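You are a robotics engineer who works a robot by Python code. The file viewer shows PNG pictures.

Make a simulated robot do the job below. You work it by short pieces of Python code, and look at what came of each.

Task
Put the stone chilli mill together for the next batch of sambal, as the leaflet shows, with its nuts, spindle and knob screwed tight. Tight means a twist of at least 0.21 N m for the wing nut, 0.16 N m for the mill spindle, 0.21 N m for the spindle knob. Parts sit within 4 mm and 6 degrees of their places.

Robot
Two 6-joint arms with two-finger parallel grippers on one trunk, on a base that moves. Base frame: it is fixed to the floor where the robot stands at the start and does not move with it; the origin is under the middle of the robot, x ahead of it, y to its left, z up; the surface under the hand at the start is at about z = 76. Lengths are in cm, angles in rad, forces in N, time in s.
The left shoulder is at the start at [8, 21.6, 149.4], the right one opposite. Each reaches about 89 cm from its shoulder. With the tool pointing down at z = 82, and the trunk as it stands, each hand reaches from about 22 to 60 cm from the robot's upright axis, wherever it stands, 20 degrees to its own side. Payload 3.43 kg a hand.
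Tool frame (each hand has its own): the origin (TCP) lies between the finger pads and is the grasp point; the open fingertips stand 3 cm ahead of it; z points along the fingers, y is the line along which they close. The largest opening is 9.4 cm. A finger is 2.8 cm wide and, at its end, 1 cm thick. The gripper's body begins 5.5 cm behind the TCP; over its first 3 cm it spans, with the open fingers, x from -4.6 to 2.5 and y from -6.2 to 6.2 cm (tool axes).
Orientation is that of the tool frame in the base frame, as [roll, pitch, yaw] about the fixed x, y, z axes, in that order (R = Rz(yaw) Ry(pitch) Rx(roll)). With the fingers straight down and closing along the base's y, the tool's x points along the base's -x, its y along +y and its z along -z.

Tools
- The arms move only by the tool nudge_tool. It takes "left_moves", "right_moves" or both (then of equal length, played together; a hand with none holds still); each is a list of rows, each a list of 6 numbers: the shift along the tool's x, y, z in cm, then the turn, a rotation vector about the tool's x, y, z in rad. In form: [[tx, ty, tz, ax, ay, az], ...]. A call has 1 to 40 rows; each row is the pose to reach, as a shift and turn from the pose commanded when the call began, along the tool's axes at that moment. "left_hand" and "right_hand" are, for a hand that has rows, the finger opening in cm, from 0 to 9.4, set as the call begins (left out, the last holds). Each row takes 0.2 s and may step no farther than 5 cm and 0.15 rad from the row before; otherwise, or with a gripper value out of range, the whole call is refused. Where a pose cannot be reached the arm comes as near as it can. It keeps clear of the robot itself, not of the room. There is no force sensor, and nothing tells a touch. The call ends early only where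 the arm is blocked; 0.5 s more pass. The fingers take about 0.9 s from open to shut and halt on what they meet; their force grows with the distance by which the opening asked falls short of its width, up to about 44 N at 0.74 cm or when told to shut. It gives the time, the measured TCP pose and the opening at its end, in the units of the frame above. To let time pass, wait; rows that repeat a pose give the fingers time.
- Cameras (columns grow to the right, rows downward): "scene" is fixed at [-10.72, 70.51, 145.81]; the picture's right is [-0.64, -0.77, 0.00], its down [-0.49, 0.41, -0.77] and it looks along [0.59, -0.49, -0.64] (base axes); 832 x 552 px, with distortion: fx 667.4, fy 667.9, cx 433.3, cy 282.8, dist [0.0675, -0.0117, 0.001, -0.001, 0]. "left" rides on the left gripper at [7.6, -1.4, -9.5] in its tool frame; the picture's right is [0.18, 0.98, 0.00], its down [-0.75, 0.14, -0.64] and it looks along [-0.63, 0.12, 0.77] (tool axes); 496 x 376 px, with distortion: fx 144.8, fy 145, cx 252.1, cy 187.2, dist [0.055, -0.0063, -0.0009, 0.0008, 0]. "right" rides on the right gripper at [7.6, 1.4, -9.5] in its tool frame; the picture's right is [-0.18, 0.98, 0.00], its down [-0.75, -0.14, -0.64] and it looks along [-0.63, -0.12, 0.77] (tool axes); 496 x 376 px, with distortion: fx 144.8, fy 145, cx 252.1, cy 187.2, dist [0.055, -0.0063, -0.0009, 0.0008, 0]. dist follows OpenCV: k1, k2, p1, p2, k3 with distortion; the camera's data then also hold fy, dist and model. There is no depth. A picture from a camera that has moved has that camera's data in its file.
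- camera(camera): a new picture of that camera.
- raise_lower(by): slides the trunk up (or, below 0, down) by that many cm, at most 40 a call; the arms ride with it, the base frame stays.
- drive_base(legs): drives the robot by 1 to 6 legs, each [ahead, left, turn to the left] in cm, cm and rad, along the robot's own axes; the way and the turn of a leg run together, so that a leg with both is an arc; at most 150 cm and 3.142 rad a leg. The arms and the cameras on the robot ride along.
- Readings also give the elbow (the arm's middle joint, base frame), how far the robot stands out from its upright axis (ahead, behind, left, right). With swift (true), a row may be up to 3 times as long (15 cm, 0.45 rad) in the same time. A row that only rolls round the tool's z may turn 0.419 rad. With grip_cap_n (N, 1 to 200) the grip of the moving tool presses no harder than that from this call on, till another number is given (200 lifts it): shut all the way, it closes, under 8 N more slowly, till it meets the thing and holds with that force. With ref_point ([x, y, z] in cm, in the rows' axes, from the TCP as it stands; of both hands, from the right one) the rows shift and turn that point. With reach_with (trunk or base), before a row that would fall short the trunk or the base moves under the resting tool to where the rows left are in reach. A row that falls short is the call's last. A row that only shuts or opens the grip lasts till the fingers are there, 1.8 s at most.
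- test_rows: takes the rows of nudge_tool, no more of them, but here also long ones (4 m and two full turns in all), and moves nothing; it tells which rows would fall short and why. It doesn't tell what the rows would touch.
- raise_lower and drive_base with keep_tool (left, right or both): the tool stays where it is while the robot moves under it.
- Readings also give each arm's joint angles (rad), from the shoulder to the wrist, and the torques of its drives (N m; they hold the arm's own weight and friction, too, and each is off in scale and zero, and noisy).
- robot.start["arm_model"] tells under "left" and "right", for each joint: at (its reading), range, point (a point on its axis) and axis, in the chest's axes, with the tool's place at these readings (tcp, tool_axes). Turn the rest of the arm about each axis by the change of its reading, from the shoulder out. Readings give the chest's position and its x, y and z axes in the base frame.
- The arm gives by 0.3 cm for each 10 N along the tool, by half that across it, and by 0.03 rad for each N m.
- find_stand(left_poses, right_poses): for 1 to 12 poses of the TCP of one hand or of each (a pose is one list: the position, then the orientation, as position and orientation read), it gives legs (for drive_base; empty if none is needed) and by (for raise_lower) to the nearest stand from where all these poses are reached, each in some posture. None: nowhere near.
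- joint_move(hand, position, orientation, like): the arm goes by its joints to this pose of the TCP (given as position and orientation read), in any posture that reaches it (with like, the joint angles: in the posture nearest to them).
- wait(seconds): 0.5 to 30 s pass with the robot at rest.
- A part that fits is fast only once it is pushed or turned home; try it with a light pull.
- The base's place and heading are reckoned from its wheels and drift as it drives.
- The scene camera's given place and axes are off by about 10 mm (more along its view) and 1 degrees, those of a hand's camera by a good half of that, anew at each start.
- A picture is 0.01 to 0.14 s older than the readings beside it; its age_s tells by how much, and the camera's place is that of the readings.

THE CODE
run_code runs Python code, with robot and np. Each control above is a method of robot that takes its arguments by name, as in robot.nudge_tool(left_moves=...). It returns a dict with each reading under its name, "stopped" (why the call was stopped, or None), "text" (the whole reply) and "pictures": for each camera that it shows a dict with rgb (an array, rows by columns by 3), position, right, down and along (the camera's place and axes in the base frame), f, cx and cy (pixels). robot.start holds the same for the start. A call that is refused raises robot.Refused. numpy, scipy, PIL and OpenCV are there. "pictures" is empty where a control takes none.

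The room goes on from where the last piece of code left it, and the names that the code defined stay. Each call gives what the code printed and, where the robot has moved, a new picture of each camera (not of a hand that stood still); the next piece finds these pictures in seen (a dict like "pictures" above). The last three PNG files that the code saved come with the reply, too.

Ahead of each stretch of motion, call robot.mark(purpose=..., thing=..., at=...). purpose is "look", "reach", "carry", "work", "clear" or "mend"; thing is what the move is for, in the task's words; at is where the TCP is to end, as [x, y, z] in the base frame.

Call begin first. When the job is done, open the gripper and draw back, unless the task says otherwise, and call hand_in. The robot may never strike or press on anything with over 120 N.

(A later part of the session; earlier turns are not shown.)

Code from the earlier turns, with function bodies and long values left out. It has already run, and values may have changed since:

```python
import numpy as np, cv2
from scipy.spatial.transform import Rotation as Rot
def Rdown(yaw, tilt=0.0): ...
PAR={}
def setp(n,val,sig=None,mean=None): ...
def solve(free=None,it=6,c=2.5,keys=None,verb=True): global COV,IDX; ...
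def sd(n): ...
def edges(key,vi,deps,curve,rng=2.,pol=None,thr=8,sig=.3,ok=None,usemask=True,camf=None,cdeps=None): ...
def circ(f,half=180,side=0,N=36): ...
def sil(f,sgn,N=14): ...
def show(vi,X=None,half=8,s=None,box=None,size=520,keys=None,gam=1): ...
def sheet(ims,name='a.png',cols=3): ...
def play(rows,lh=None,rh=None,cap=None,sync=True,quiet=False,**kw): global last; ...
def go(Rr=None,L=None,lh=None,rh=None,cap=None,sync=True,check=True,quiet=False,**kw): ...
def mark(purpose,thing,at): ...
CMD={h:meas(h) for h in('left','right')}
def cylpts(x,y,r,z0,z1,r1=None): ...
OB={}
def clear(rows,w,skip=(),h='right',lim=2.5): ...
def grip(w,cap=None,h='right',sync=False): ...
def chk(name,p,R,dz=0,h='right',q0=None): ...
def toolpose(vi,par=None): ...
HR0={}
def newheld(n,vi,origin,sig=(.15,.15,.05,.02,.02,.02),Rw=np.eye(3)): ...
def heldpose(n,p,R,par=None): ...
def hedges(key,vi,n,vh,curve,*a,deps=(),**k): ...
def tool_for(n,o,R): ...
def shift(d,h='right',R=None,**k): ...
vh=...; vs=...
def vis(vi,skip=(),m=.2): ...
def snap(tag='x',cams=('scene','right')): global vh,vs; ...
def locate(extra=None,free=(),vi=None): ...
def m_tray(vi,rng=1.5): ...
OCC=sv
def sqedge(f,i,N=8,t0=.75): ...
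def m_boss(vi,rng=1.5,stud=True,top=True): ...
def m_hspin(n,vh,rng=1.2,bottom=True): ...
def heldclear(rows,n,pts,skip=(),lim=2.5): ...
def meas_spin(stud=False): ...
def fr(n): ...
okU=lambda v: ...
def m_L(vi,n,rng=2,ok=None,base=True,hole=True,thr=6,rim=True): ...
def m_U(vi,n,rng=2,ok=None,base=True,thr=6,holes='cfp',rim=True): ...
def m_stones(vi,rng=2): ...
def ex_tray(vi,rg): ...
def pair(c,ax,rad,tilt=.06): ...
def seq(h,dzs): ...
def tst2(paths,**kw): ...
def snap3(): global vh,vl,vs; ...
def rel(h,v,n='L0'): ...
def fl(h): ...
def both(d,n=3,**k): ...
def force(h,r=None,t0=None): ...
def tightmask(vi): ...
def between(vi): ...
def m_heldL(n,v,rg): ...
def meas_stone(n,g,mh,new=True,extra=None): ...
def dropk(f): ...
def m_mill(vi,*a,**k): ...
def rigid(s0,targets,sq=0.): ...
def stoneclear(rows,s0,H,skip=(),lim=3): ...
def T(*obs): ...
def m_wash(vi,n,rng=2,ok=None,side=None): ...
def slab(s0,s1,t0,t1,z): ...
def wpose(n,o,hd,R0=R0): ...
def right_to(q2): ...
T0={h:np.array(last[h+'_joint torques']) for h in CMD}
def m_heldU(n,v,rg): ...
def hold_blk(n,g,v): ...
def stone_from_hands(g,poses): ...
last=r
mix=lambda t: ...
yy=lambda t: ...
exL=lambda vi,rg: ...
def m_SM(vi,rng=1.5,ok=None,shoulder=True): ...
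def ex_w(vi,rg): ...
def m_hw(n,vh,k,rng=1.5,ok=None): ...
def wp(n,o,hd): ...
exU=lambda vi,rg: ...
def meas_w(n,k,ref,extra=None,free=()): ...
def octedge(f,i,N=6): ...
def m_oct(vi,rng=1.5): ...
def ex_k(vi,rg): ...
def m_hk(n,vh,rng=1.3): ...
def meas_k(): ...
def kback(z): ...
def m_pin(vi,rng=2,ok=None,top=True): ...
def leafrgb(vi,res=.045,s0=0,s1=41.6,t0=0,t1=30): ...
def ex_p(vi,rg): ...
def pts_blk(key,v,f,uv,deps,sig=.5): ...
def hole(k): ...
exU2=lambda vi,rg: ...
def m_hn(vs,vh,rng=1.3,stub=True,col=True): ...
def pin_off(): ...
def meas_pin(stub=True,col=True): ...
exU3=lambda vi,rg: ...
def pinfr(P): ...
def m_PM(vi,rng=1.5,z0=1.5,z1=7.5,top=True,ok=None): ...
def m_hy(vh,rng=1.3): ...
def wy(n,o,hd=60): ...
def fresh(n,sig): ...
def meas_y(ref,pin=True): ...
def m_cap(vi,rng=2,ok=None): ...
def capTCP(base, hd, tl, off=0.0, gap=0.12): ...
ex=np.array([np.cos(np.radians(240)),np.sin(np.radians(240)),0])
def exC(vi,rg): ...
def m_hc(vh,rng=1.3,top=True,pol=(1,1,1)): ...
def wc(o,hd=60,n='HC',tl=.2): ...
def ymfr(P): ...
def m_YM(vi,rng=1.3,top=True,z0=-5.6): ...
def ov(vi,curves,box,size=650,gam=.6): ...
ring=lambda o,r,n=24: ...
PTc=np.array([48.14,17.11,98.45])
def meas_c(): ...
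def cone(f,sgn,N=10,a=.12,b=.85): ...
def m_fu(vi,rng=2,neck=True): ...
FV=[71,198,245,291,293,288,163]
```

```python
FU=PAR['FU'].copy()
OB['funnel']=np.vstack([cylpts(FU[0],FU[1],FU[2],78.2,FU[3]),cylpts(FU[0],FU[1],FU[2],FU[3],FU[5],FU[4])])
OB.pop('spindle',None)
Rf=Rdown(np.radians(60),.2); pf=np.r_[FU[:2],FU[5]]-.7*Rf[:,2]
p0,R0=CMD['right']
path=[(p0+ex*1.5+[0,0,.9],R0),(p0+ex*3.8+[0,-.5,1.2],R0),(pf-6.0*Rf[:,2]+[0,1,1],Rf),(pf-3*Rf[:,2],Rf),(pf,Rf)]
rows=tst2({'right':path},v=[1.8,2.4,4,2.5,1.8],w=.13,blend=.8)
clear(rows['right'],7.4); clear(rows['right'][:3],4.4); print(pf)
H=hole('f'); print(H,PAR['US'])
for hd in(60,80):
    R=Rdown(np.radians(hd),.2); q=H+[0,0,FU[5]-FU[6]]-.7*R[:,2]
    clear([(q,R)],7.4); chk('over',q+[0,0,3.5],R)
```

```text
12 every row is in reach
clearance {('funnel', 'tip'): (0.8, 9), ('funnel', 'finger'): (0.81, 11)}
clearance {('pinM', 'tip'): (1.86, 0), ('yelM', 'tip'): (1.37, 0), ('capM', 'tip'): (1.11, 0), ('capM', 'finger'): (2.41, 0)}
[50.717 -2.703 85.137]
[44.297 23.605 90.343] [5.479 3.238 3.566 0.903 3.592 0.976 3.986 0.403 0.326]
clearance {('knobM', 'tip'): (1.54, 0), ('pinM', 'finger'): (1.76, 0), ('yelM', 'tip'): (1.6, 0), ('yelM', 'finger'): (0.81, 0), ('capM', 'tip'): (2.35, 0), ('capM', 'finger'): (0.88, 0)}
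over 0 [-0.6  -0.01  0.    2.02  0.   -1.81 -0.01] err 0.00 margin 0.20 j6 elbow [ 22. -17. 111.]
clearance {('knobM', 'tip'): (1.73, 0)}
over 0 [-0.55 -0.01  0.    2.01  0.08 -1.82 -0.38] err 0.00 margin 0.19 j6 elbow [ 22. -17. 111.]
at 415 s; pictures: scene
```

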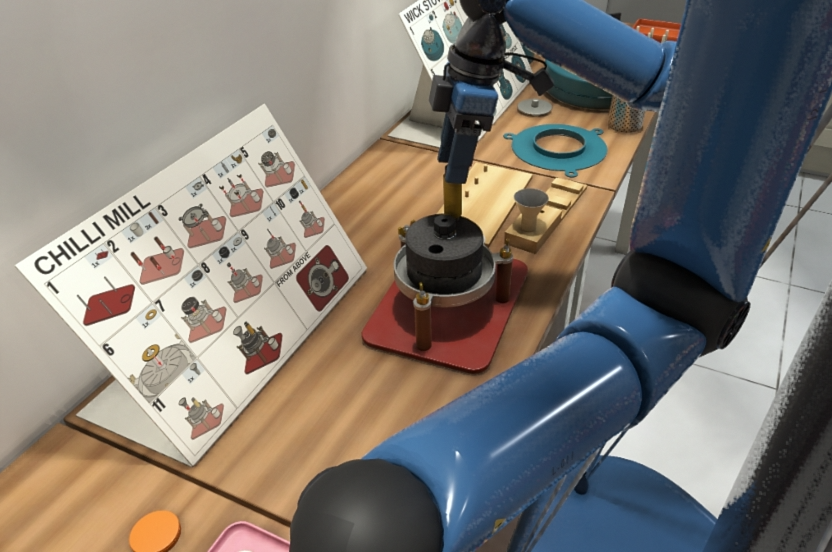

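```python
Rf=Rdown(np.radians(80),.2); pf=np.r_[FU[:2],FU[5]]-.7*Rf[:,2]
path=[(p0+ex*1.5+[0,0,.9],R0),(p0+ex*3.8+[0,-.5,1.2],R0),(pf-6.0*Rf[:,2]+[0,.6,1],Rf),(pf-3.5*Rf[:,2],Rf),(pf,Rf)]
rows=tst2({'right':path},v=[1.8,2.4,4,2.2,1.7],w=.13,blend=.8)
clear(rows['right'],7.6)
mark('reach','funnel',pf)
play(rows,rh=7.6,sync=False)
T0['right']=np.array(last['right_joint torques'])
snap(); OCC['funnel']=(FU[0],FU[1],2.9,81,84.5)
def exF(vi,rg):
    m_tray(vi,rg); m_fu(vi,rg)
locate(exF)
p,R=toolpose(vh); print('d',p-pf,R.T@(p-pf),Rot.from_matrix(R@Rf.T).as_rotvec(),sd('v%d'%vh))
sheet([show(vh,box=(190,70,320,225),size=650,gam=.8),show(vs,box=(432,150,477,205),size=630,gam=.6)],'a.png',2)
```

```text
13 every row is in reach
clearance {('funnel', 'tip'): (0.91, 10), ('funnel', 'finger'): (0.91, 12)}
right t=418.3 at [50.74 -2.73 85.32] W [ 44.83 -23.92  85.32] err [-0.02 -0.01  0.18] [-0.003  0.002 -0.004] w 7.58 q [0.347, -0.276, 0.0, 1.782, 0.192, -1.457, -1.321] tq [-0.59, 2.82, 0.13, 8.5, 0.34, -0.14, -0.02] chest [8.67, 7.31, 147.09]
views x {'scene': 306, 'right': 307}
d [ 0.041 -0.008  0.004] [ 0.    -0.042 -0.004] [-0.002  0.001 -0.004] [0.001 0.001 0.001 0.018 0.023 0.025]
at 418 s; pictures: scene, right, a.png
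```

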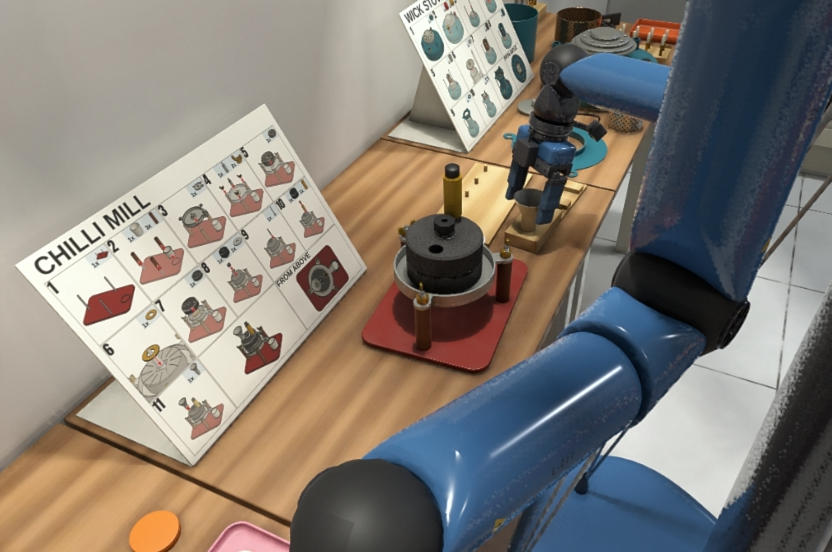

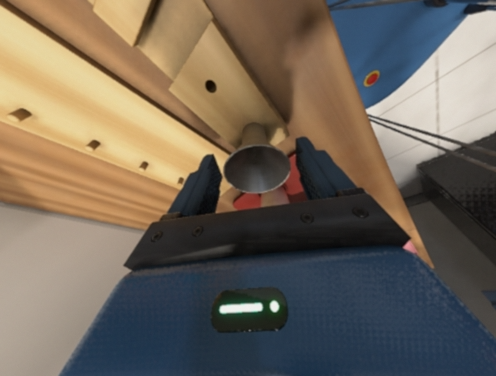

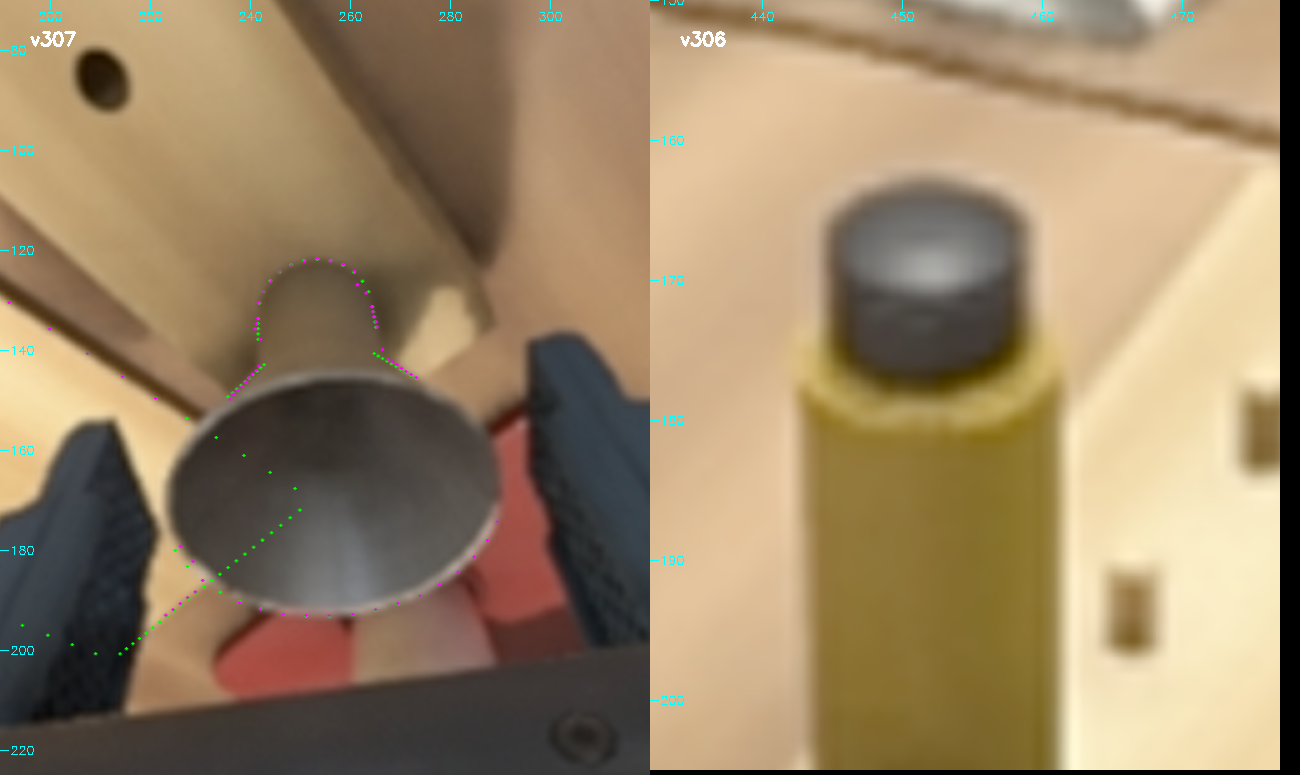

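```python
grip(0,cap=30)
print(force('right'))
snap(); locate(lambda vi,rg:m_tray(vi,rg))
newheld('HF',vh,np.r_[FU[:2],FU[6]],sig=(.15,.15,.08,.04,.04,.01))
FN=FU[3]-FU[6]; FT=FU[5]-FU[6]
def m_hf(vi,vh,rng=1.3,sp=False):
    hand=vi==vh
    hedges('t',vi,'HF',vh,circ(lambda P:(0,0,FT,FU[4]),62,180,16),rng,thr=4,usemask=False)
    hedges('b',vi,'HF',vh,circ(lambda P:(0,0,0,FU[2]),70,0,12),rng,thr=2.5,usemask=False)
    if hand: hedges('r',vi,'HF',vh,circ(lambda P:(0,0,FT,FU[4]-.1),50,0,14),rng,thr=4,pol=(1,1,1),usemask=False)
    for sg in(1,-1):
        hedges('n%d'%sg,vi,'HF',vh,sil(lambda P:(0,0,FU[2],.15,1.0 if hand else 2.4),sg,5),rng,thr=2.5,usemask=False)
for it in range(3): m_hf(vh,vh); solve(['HF'],verb=False)
o_,A=heldpose('HF',*toolpose(vh)); print(o_,A[:,2],HR0['HF']@PAR['HF'][:3],sd('HF'))
sheet([show(vh,box=(205,105,305,205),size=700,gam=.8,keys=['HF']),show(vs,[50.8,-2.6,81],half=6,size=700,gam=.7,keys=[])],'a.png',2)
```

```text
right t=420.6 at [50.77 -2.71 85.35] W [ 44.87 -23.91  85.35] err [0.01 0.01 0.21] [-0.003 -0.001  0.003] w 5.58 q [0.347, -0.274, 0.0, 1.782, 0.19, -1.459, -1.328] tq [-0.74, 2.93, 0.15, 7.83, 0.31, -0.09, -0.02] chest [8.65, 7.31, 147.09]
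[ 0.4 -0.3 -2.1]
views x {'scene': 308, 'right': 309}
[50.81  -2.597 78.25 ] [-0.005  0.008  1.   ] [ 1.225 -0.008  6.788] [0.016 0.023 0.026 0.002 0.004 0.01 ]
at 421 s; pictures: scene, right, a.png
```

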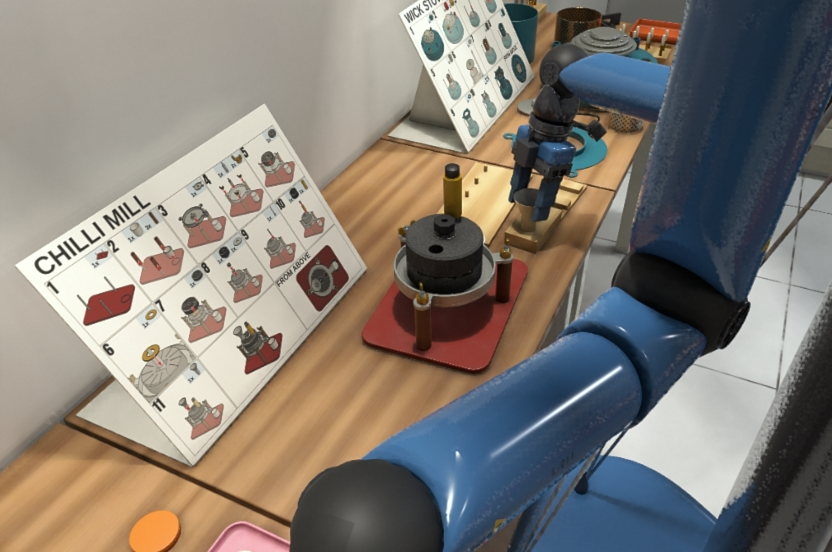

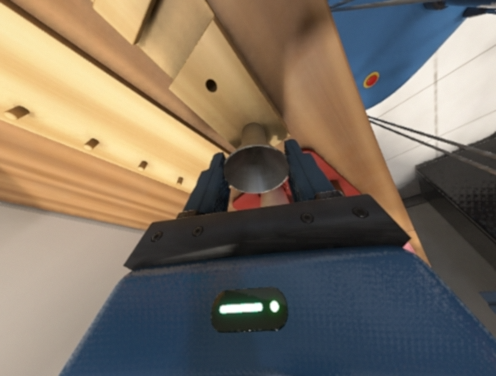

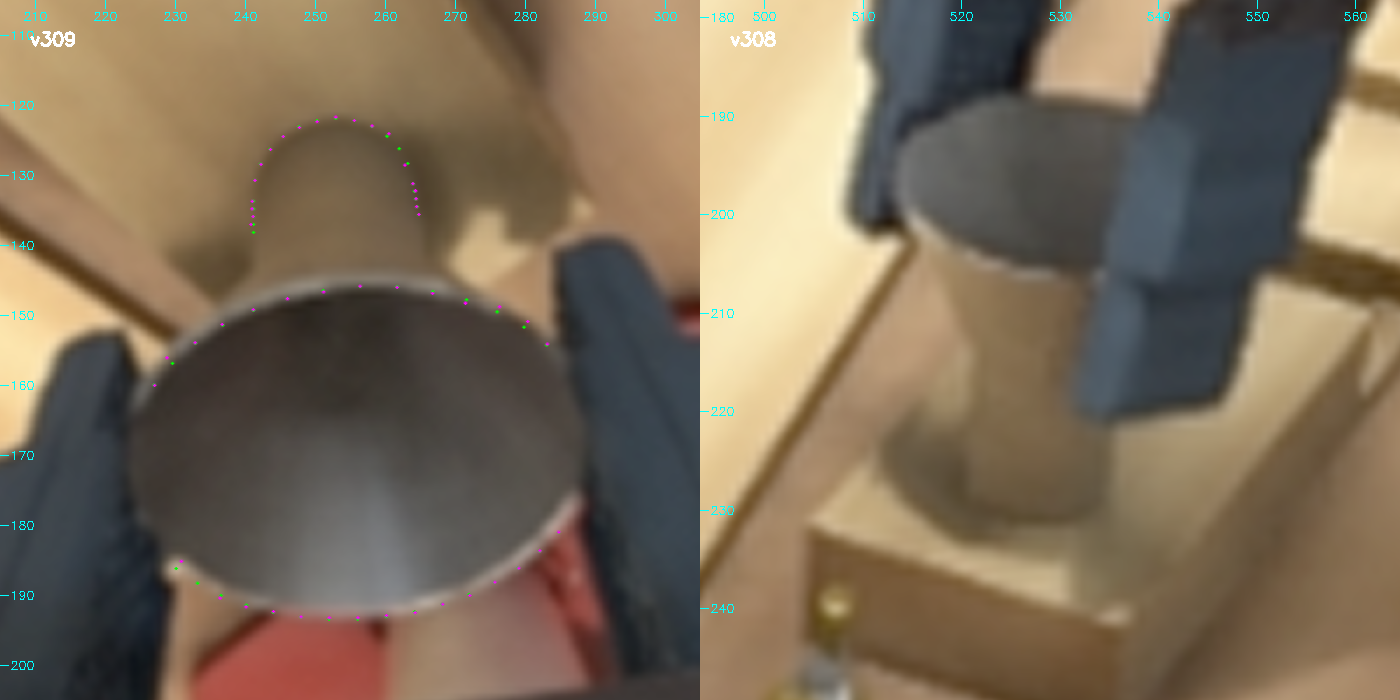

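```python
FP=np.vstack([cylpts(0,0,.95,-2.2,0),cylpts(0,0,FU[2],0,FN),cylpts(0,0,FU[2],FN,FT,FU[4])])
def wf(o,hd=80): R=Rdown(np.radians(hd),.2); return (tool_for('HF',o,R),R)
p0,R0=CMD['right']; H=hole('f')
path=[(p0+[0,0,3.0],R0),(p0+[-.3,.5,7],R0),wf([43,7.5,93.8]),wf([40.3,15.5,94.6]),wf([41.5,21.3,94.4]),wf(H+[0,0,3.7]),wf(H+[0,0,2.9])]
rows=tst2({'right':path},v=[1.0,2.8,4,3.6,3,2,1.2],w=.13,blend=.9)
clear(rows['right'],5.7,skip=['funnel']); heldclear(rows['right'],'HF',FP,skip=['funnel','hold'])
for p,R in rows['right']: print(heldpose('HF',p,R)[0].round(2))
chk('mid',*wf([40.3,15.5,94.6]))
```

```text
17 every row is in reach
clearance {('yelM', 'tip'): (2.06, 12), ('capM', 'tip'): (2.34, 11), ('capM', 'finger'): (2.05, 13)}
held clearance {'uppM': (0.57, 16), 'knobM': (1.13, 16)}
[50.8  -2.57 78.56]
[50.8  -2.57 79.45]
[50.79 -2.57 80.43]
[50.73 -2.46 81.96]
[50.36 -1.94 84.26]
[49.16 -0.37 86.68]
[47.28  2.04 88.92]
[45.33  4.53 91.14]
[43.52  7.15 93.04]
[42.12 10.15 94.04]
[41.07 13.41 94.38]
[40.7  16.49 94.52]
[41.13 19.33 94.46]
[42.09 21.49 94.33]
[43.38 22.85 94.09]
[44.3  23.61 93.63]
[44.3  23.61 93.24]
mid 0 [-0.51 -0.25  0.    2.27  0.09 -1.84 -0.42] err 0.00 margin 0.17 j6 elbow [ 14. -21. 111.]
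at 421 s; pictures: scene
```

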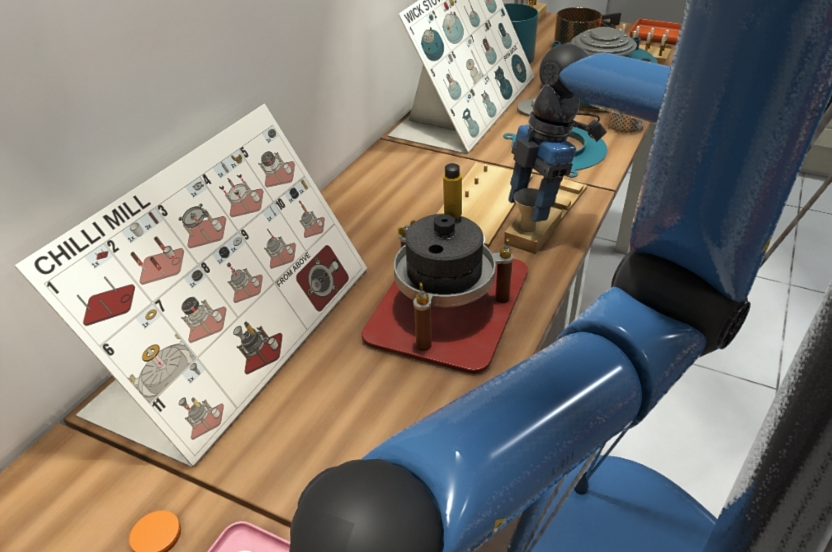

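```python
mark('carry','funnel',wf(H)[0])
play(rows,sync=False)
T0['right']=np.array(last['right_joint torques'])
OB.pop('funnel',None); OCC.pop('funnel',None)
snap()
o_=heldpose('HF',*toolpose(vh))[0]; OCC['held']=(o_[0],o_[1],1.4,o_[2]-2,o_[2]+3.2); OCC['held2']=(o_[0],o_[1],2.9,o_[2]+4.5,o_[2]+6.3)
locate(exU3,free=['UM']); OCC.pop('held'); OCC.pop('held2')
fresh('HF',(.15,.15,.08,.04,.04,.01))
for it in range(3): m_hf(vh,vh); m_hf(vs,vh); solve(['HF'],verb=False)
o_,A=heldpose('HF',*toolpose(vh)); print(o_-hole('f'),A[:,2],HR0['HF']@PAR['HF'][:3],toolpose(vh)[0]-CMD['right'][0],PAR['UM'])
sheet([show(vh,box=(205,80,305,205),size=700,gam=.7,keys=['HF','UM','U']),show(vs,H+[0,0,4],half=5.5,size=850,gam=.7)],'a.png',2)
```

```text
right t=424.4 at [ 44.37  23.6  100.16] W [ 50.19   2.64 100.16] err [0.11 0.14 0.02] [-0.003 -0.001  0.003] w 5.58 q [-0.553, -0.005, 0.0, 1.993, 0.08, -1.806, -0.386] tq [-0.99, 6.4, 0.15, 8.64, 0.13, 0.07, 0.02] chest [8.65, 7.31, 147.09]
views x {'scene': 310, 'right': 311}
[0.136 0.018 2.586] [-0.009  0.011  1.   ] [ 1.174 -0.006  6.962] [ 0.125 -0.035 -0.152] [46.073 20.476 86.783 -0.005  0.005  0.523]
at 424 s; pictures: scene, right, a.png
```

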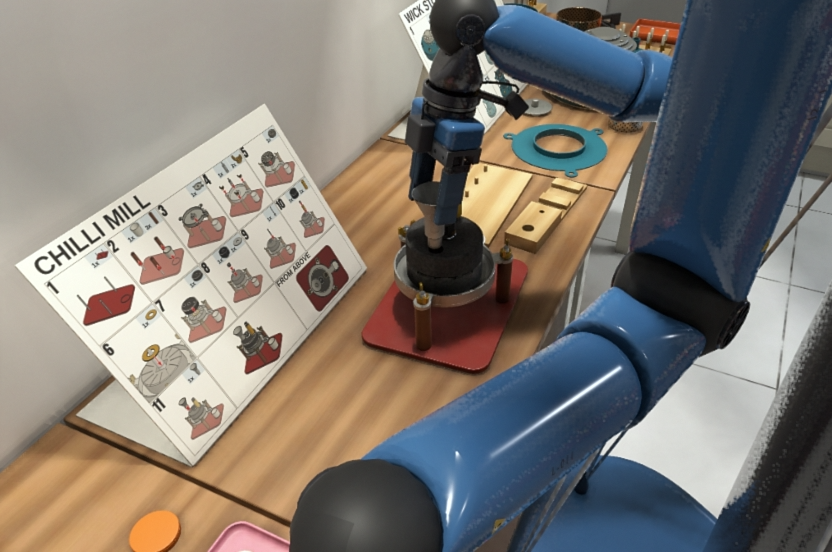

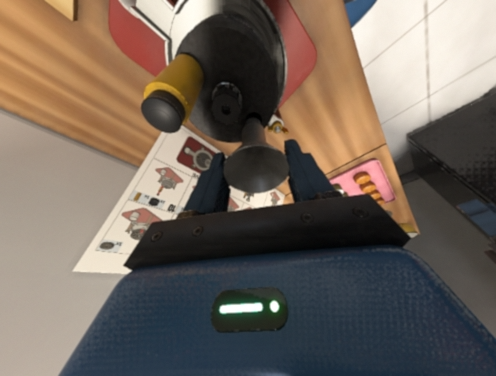

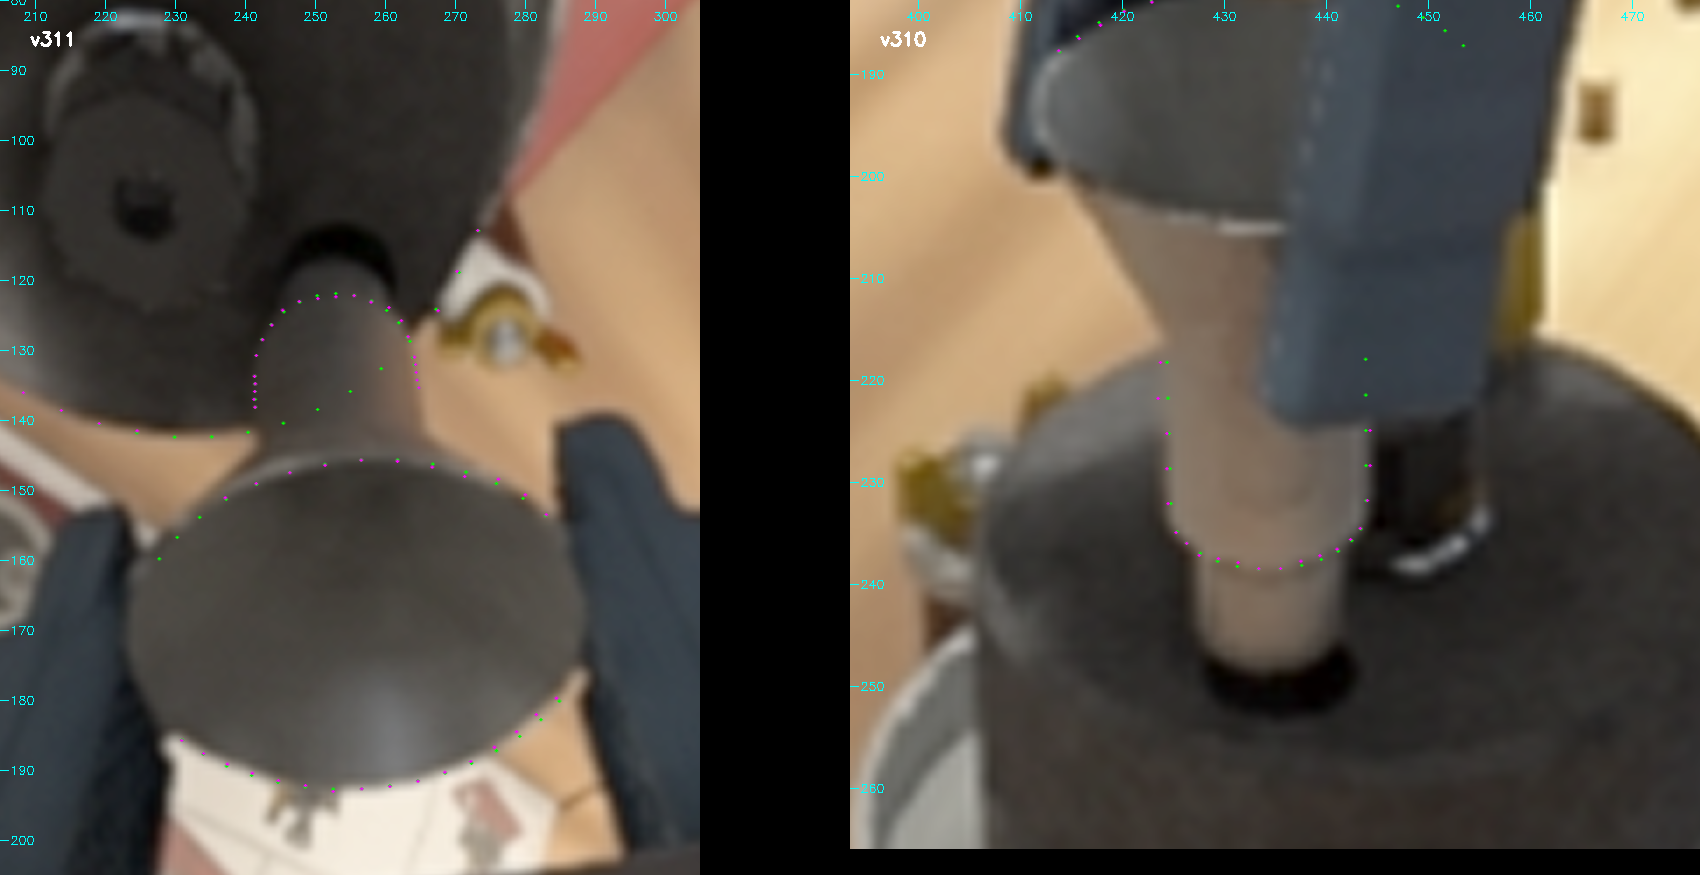

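```python
setp('SP',[.93,1.9],(.06,.2)); setp('FH',[*hole('f')[:2],.976],(.15,.15,.03))
def m_sp(vs,vh,rng=1.2,hole_=True):
    for vi in(vs,vh):
        hedges('sb',vi,'HF',vh,circ(lambda P:(0,0,-P['SP'][1],P['SP'][0]),65,0,12),rng,thr=1.5,pol=(-1,-1,-1),usemask=False,deps=['SP'])
        edges('FHn',vi,['FH'],circ(lambda P:(*P['FH'][:2],hole('f')[2],P['FH'][2]),85 if vi==vs else 70,0,16),rng,thr=1.5,pol=(1,1,1),usemask=False)
    for sg in(1,-1): hedges('ss%d'%sg,vs,'HF',vh,sil(lambda P:(0,0,P['SP'][0],-1.6,-.8),sg,5),rng,thr=2,pol=(-1,-1,-1),usemask=False,deps=['SP'])
for it in range(4): m_sp(vs,vh); solve(['HF','SP','FH'],verb=it==3)
o_,A=heldpose('HF',*toolpose(vh)); tipF=o_-PAR['SP'][1]*A[:,2]
print(PAR['SP'],PAR['FH'],hole('f'),'tip-hole',tipF-np.r_[PAR['FH'][:2],hole('f')[2]],A[:,2])
sheet([show(vh,box=(235,104,271,140),size=650,gam=.5,keys=['HF','FH']),show(vs,box=(418,226,452,260),size=650,gam=.6,keys=['HF','FH'])],'a.png',2)
```

```text
rms 0.58 N 145
[0.926 1.851] [44.246 23.569  1.023] [44.297 23.605 90.343] tip-hole [0.171 0.071 0.731] [0.001 0.006 1.   ]
at 424 s; pictures: a.png
```

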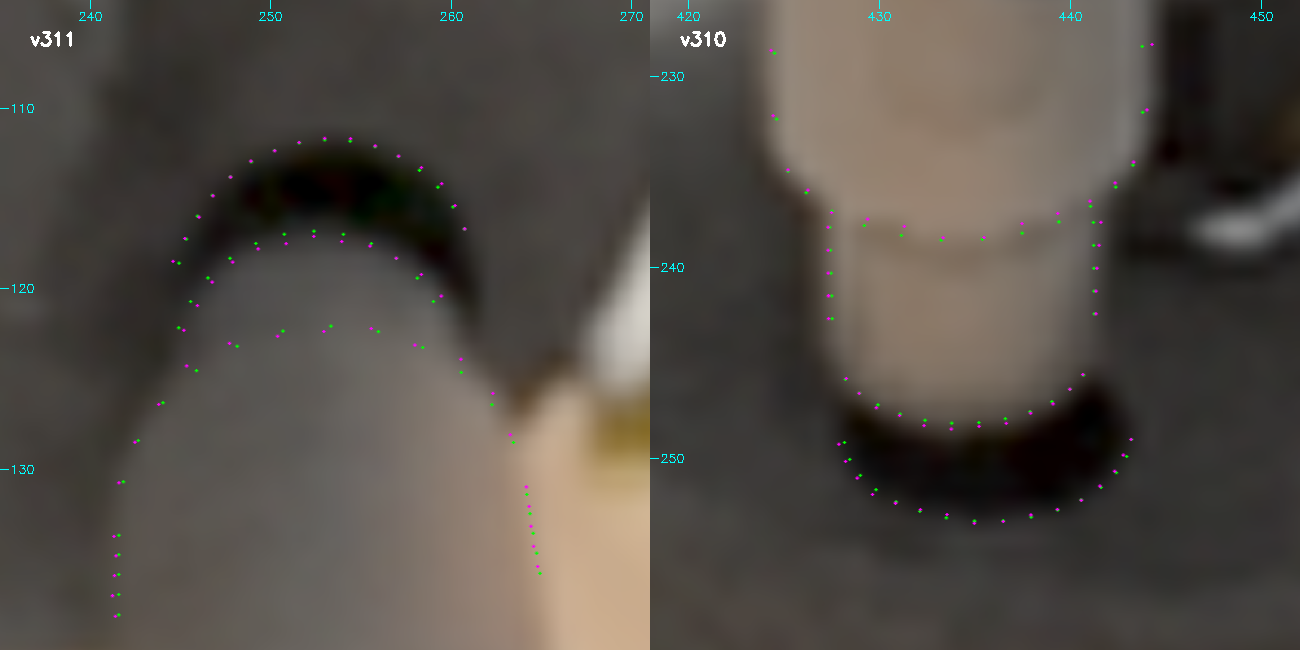

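```python
p0,R0=CMD['right']
go([(p0+[-.13,-.02,-.4],R0),(p0+[-.13,-.02,-1.3],R0)],n=3,blend=.3,ease=0,sync=False)
print(force('right'))
def meas_f():
    snap()
    o_=heldpose('HF',*toolpose(vh))[0]; OCC['held']=(o_[0],o_[1],1.4,o_[2]-2,o_[2]+3.2); OCC['held2']=(o_[0],o_[1],2.9,o_[2]+4.5,o_[2]+6.3)
    locate(lambda vi,rg:m_U(vi,'UM',rg,ok=vis(vi,['uppM','lowM','pan']),base=False,holes='')); OCC.pop('held'); OCC.pop('held2')
    fresh('HF',(.15,.15,.08,.04,.04,.01))
    for it in range(3): m_hf(vh,vh); m_hf(vs,vh); solve(['HF'],verb=False)
    o_,A=heldpose('HF',*toolpose(vh)); print('shoulder-hole',o_-np.r_[PAR['FH'][:2],hole('f')[2]],A[:,2],HR0['HF']@PAR['HF'][:3],'tool-cmd',toolpose(vh)[0]-CMD['right'][0])
    sheet([show(vh,box=(205,80,305,205),size=600,gam=.6,keys=['HF']),show(vs,box=(405,195,465,265),size=640,gam=.6,keys=['HF'])],'a.png',2)
meas_f()
```

```text
right t=425.4 at [44.16 23.42 98.82] W [49.92  2.56 98.82] err [ 0.03 -0.02 -0.02] [-0.003  0.001  0.003] w 5.58 q [-0.559, -0.021, 0.0, 1.969, 0.079, -1.768, -0.384] tq [-1.22, 6.47, 0.28, 8.72, 0.1, 0.12, 0.03] chest [8.68, 7.33, 147.09]
[ 0.2 -0.  -0. ]
views x {'scene': 312, 'right': 313}
shoulder-hole [-0.035 -0.028  1.339] [0.   0.01 1.  ] [1.168 0.002 6.989] tool-cmd [ 0.04  -0.112 -0.074]
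at 425 s; pictures: scene, right, a.png
```

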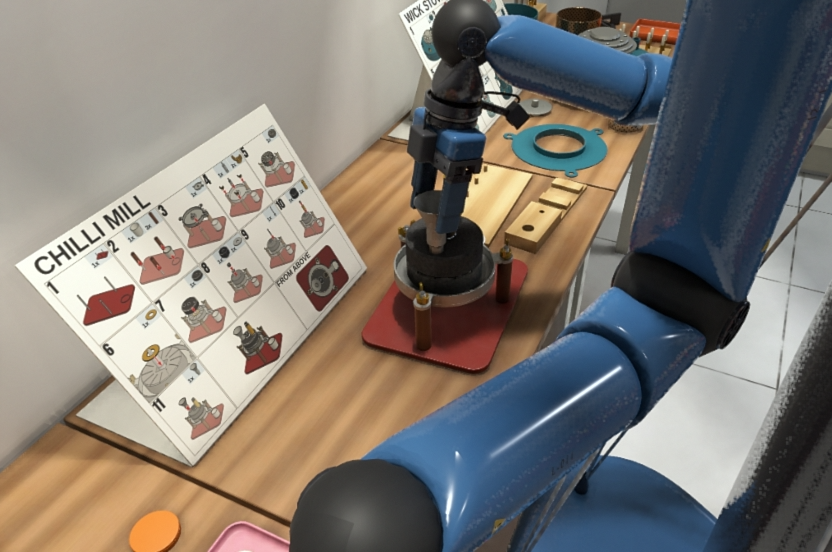

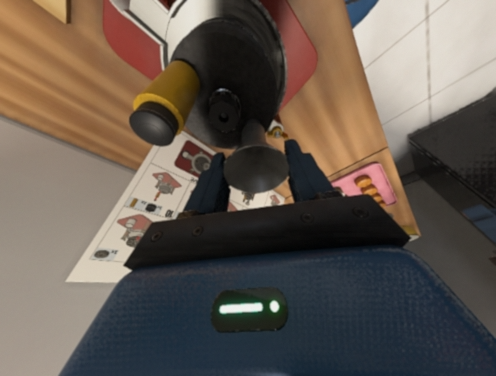

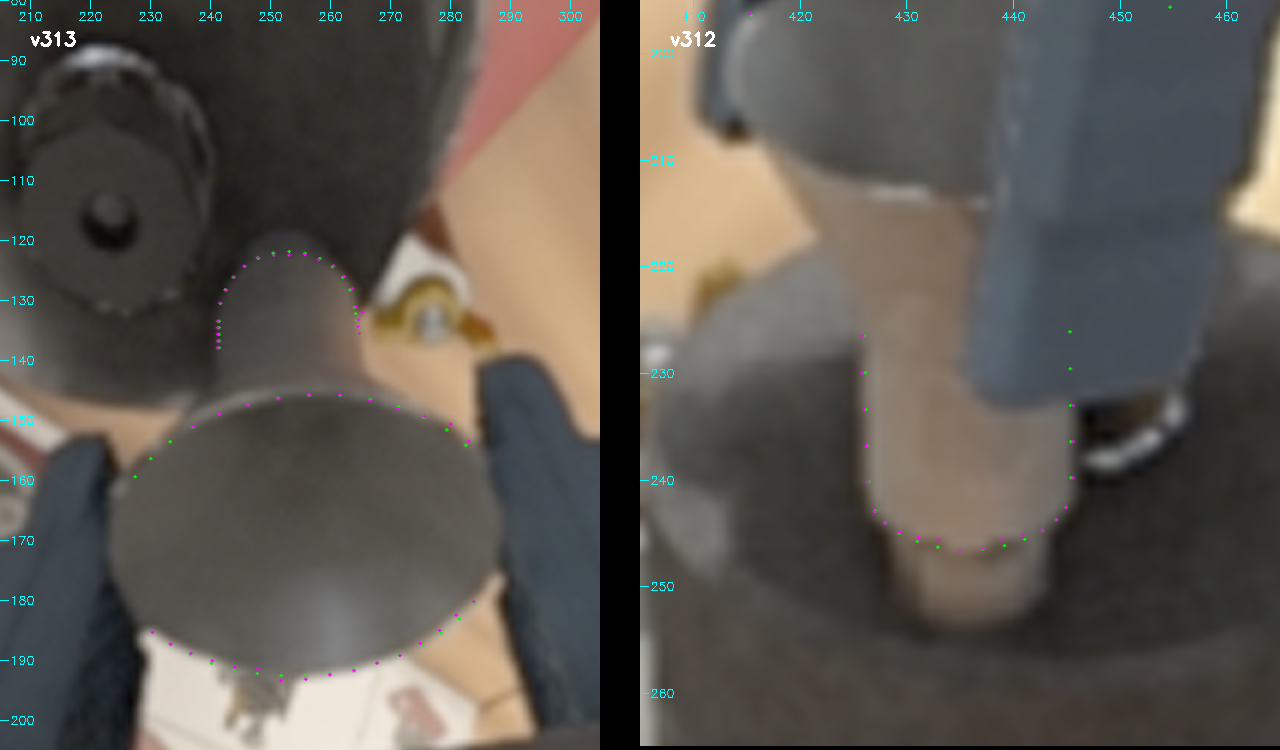

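```python
shift([.02,.03,-1.8],n=3)
print(force('right')); meas_f()
```

```text
right t=426.4 at [44.1  23.49 97.38] W [49.9   2.65 97.38] err [-0.05  0.02  0.34] [-0.002 -0.002  0.006] w 5.58 q [-0.56, -0.028, 0.0, 1.929, 0.077, -1.719, -0.387] tq [-1.22, 4.3, 0.29, 4.46, 0.05, -0.28, -0.05] chest [8.47, 7.27, 146.93]
[  0.9   0.2 -10.5]
views x {'scene': 314, 'right': 315}
shoulder-hole [-0.036  0.023 -0.083] [-0.003  0.007  1.   ] [ 1.171 -0.003  6.933] tool-cmd [-0.024 -0.073  0.249]
at 426 s; pictures: scene, right, a.png
```

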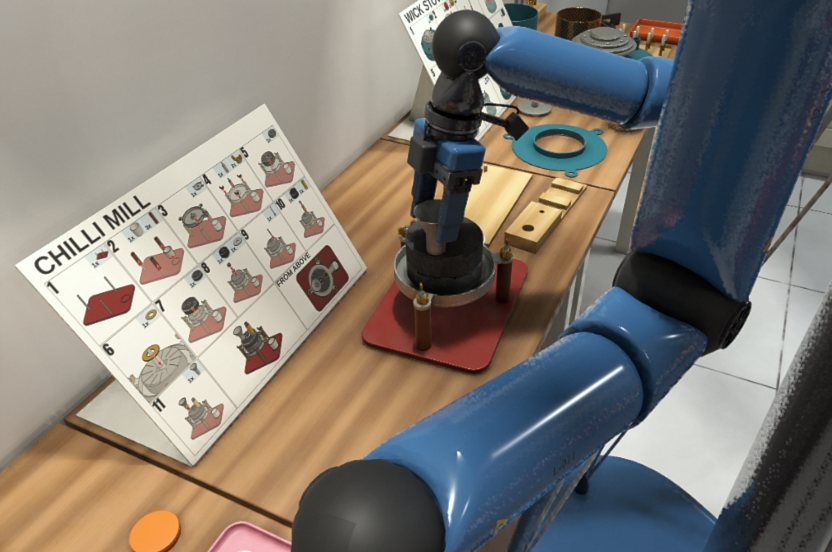

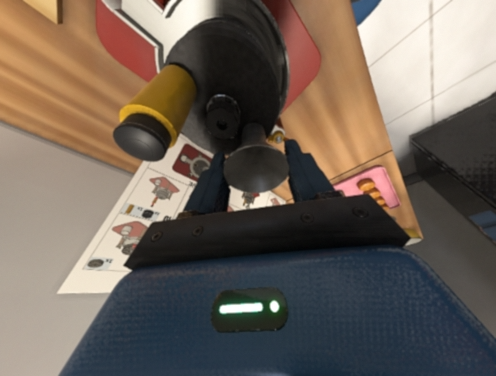

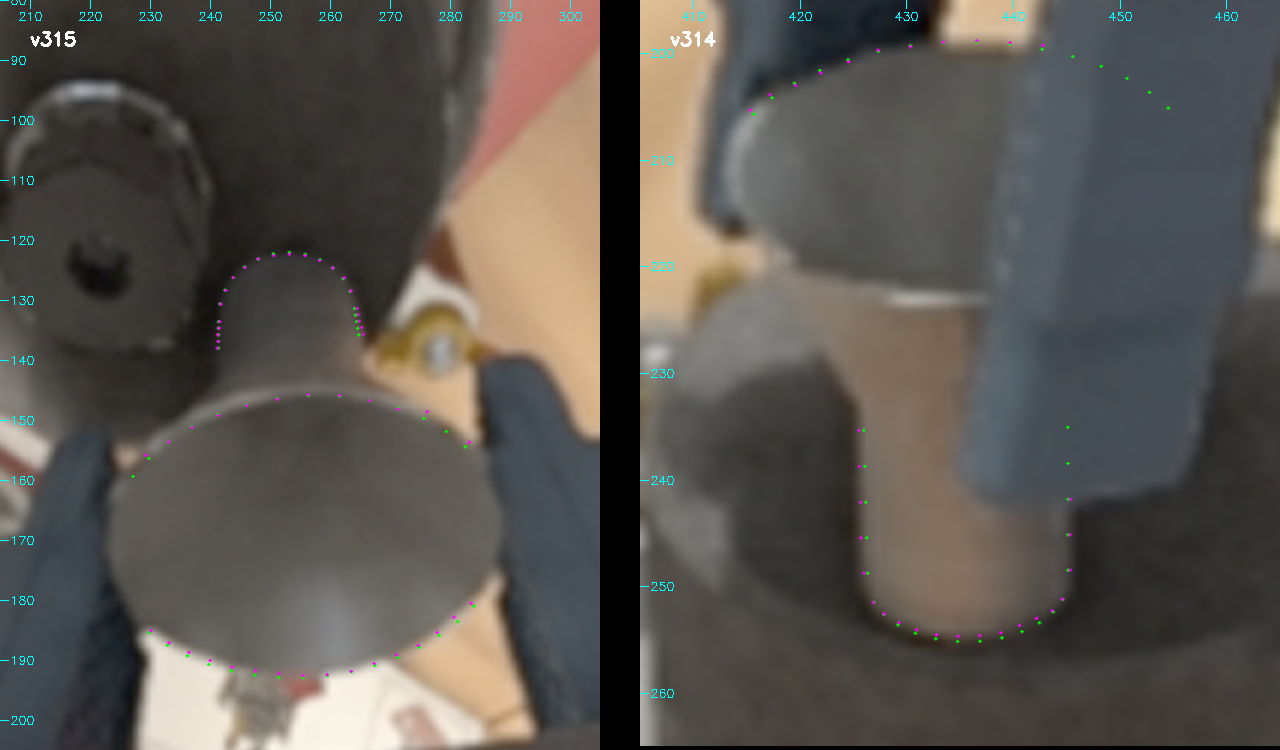

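```python
mark('work','funnel',wf(H)[0])
shift([0,0,-.45],n=1)
print(force('right')); meas_f()
```

```text
right t=426.9 at [44.03 23.6  97.39] W [49.88  2.78 97.39] err [-0.12  0.13  0.8 ] [-0.    -0.003  0.006] w 5.58 q [-0.559, -0.026, 0.0, 1.925, 0.077, -1.714, -0.387] tq [-0.27, 1.87, 0.29, -0.47, -0.34, -0.5, -0.08] chest [8.38, 7.13, 146.99]
[  2.1  -1.6 -23.2]
views x {'scene': 316, 'right': 317}
shoulder-hole [-0.081  0.08  -0.077] [0.002 0.013 1.   ] [1.249 0.025 6.867] tool-cmd [-0.028  0.046  0.656]
at 427 s; pictures: scene, a.png
```

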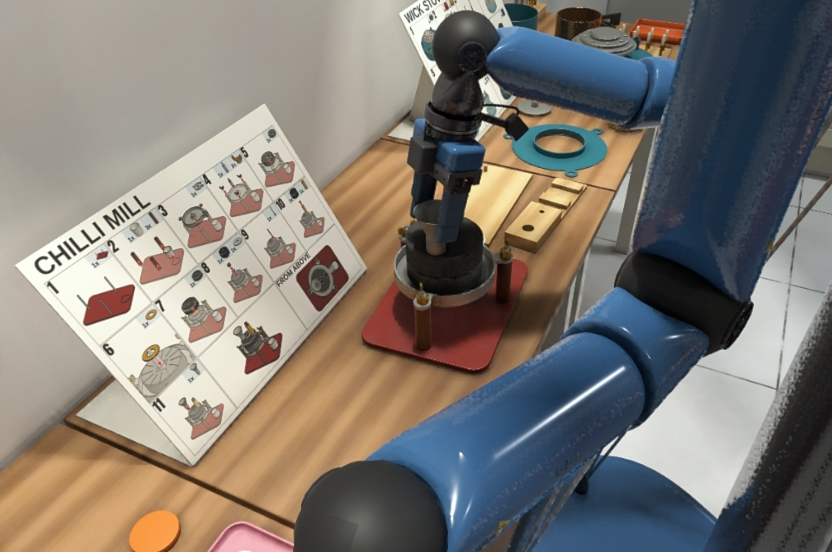

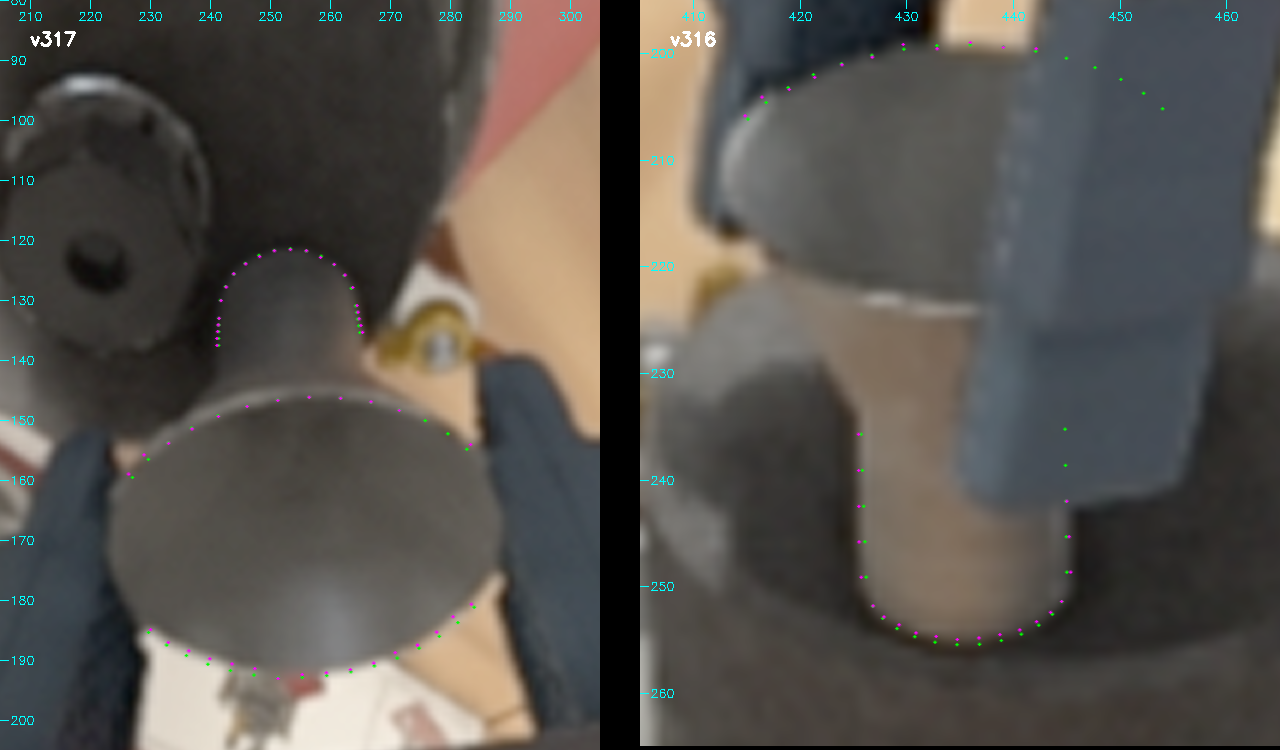

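```python
mark('clear','funnel',[39,3,101])
shift([0,0,.68],n=1)
print(force('right'))
grip(7.6,cap=200)
OB['funM']=np.vstack([cylpts(*PAR['FH'][:2],FU[2],90.35,90.35+FN),cylpts(*PAR['FH'][:2],FU[2],90.35+FN,90.35+FT,FU[4])])
p0,R0=CMD['right']; Re=Rdown(np.radians(68),.22)
path=[(p0+[-.1,-.5,3.6],R0),(p0+[-2.2,-3.5,5.4],R0),([39.5,13,102.6],R0),([38.5,3,100],Re)]
rows=tst2({'right':path},v=[1.8,2.4,3.5,3.5],w=.13,blend=.8)
clear(rows['right'],7.6,lim=3)
for i in(3,5,len(rows['right'])-1): chk(str(i),*rows['right'][i])
snap(); sheet([show(vh,box=(185,60,325,205),size=640,gam=.6,keys=[]),show(vs,box=(400,190,470,265),size=620,gam=.6,keys=[])],'a.png',2)
```

```text
right t=427.5 at [44.19 23.48 97.5 ] W [49.97  2.6  97.5 ] err [0.04 0.01 0.23] [-0.003  0.002  0.005] w 5.58 q [-0.557, -0.026, 0.0, 1.929, 0.08, -1.723, -0.387] tq [0.36, 5.42, 0.15, 5.24, -0.32, 0.31, -0.11] chest [8.62, 7.28, 146.94]
[ 2.1 -2.7 -9.4]
right t=428.4 at [44.08 23.45 97.35] W [49.86  2.62 97.35] err [-0.07 -0.02  0.08] [-0.003  0.002  0.005] w 7.54 q [-0.555, -0.03, 0.0, 1.925, 0.08, -1.714, -0.391] tq [-1.02, 6.11, 0.33, 8.68, 0.13, 0.05, -0.01] chest [8.62, 7.28, 146.97]
11 every row is in reach
clearance {('knobM', 'tip'): (2.22, 0), ('yelM', 'tip'): (1.62, 3), ('yelM', 'finger'): (2.59, 0), ('capM', 'finger'): (2.06, 3), ('funM', 'tip'): (0.83, 1), ('funM', 'finger'): (0.99, 0), ('capM', 'tip'): (0.91, 4), ('pinM', 'tip'): (1.7, 4), ('pinM', 'finger'): (2.95, 3)}
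3 0 [-0.55 -0.06  0.    2.12  0.08 -1.87 -0.38] err 0.00 margin 0.14 j6 elbow [ 20. -18. 111.]
5 0 [-0.52 -0.21  0.    2.28  0.09 -1.89 -0.41] err 0.00 margin 0.12 j6 elbow [ 16. -20. 111.]
10 0 [-0.14 -0.6   0.    2.44  0.13 -1.66 -0.58] err 0.00 margin 0.12 j4 elbow [  2. -21. 115.]
views x {'scene': 318, 'right': 319}
at 428 s; pictures: scene, right, a.png
```

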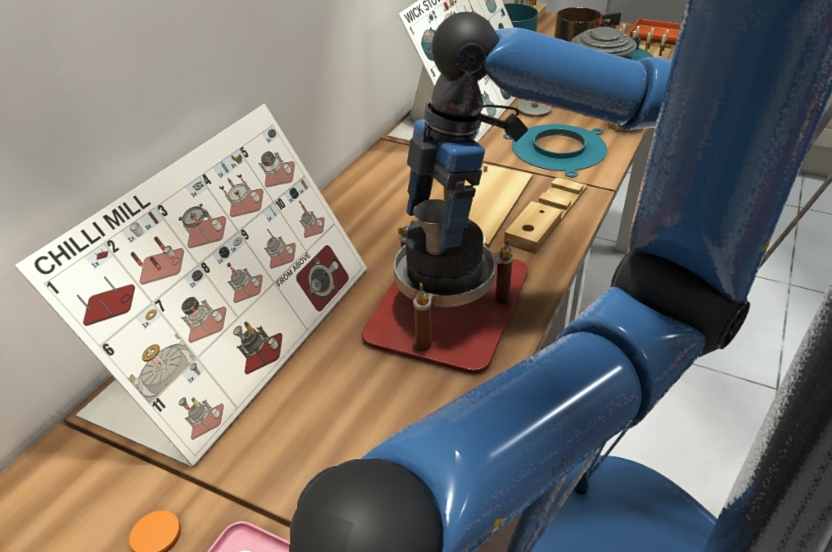

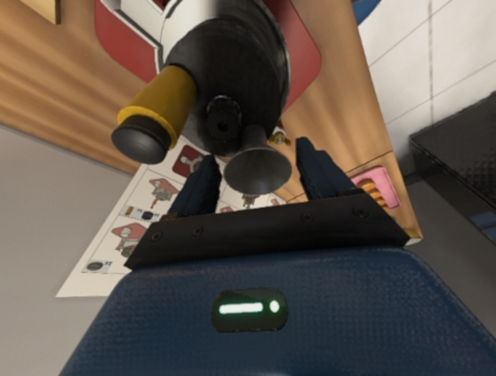

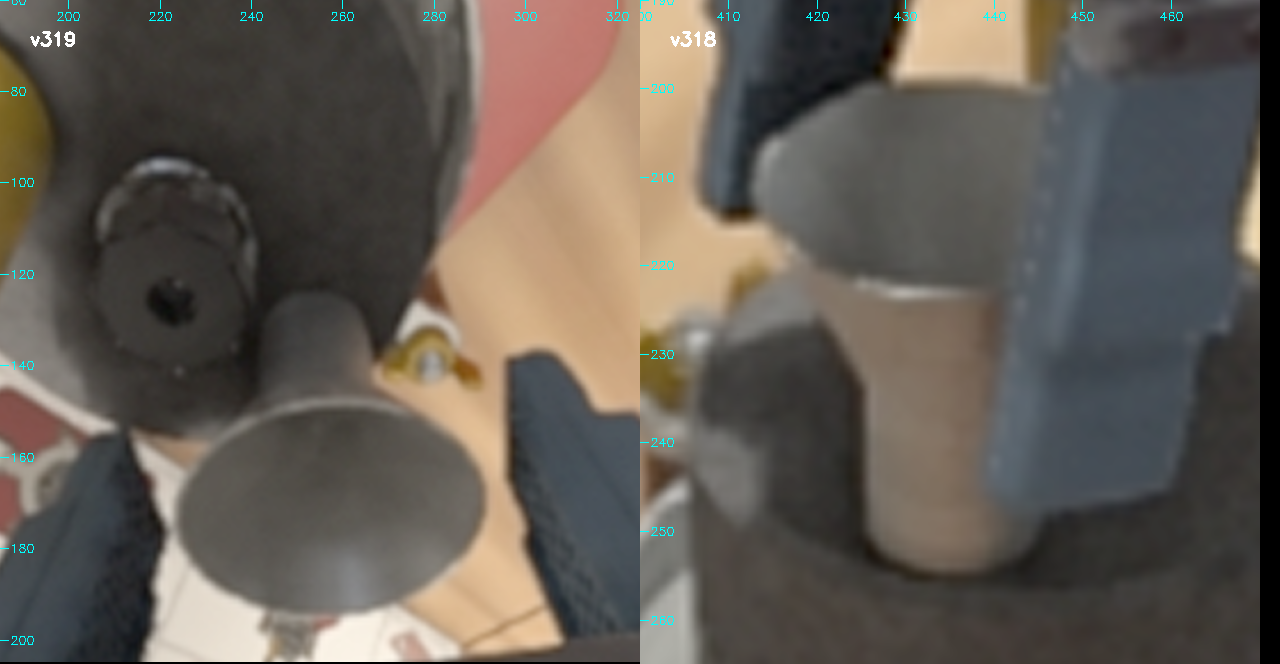

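```python
Re=Rdown(np.radians(72),.22)
path=[(p0+[-.05,-.3,3.9],R0),([41.0,21.5,103.0],R0),([39.6,14,103.0],R0),([43.5,0,101],Re)]
rows=tst2({'right':path},v=[1.8,2.4,3.5,3.8],w=.13,blend=.8)
b=clear(rows['right'],7.6,lim=3)
if min(v[0] for v in b.values())>.7:
    mark('clear','funnel',[43.5,0,101])
    play(rows,sync=False)
    snap()
    sheet([show(vs,box=(350,130,560,385),size=900,gam=.8,keys=[]),show(vh,box=(150,60,370,225),size=1000,gam=.7,keys=[])],'a.png',2)
```

```text
12 every row is in reach
clearance {('knobM', 'tip'): (2.24, 0), ('yelM', 'tip'): (2.59, 4), ('yelM', 'finger'): (2.62, 0), ('capM', 'finger'): (2.67, 0), ('funM', 'tip'): (0.84, 0), ('funM', 'finger'): (0.99, 0), ('capM', 'tip'): (2.15, 4), ('pinM', 'tip'): (2.99, 4)}
right t=431.4 at [ 43.5    0.04 101.18] W [ 39.44 -18.35 101.18] err [0.   0.04 0.18] [-0.001  0.001  0.   ] w 7.54 q [0.168, -0.471, 0.0, 2.416, 0.188, -1.82, -0.932] tq [-1.45, 0.82, 0.25, 7.69, 0.16, -0.15, 0.05] chest [8.65, 7.28, 146.97]
views x {'scene': 320, 'right': 321}
at 431 s; pictures: scene, right, a.png
```

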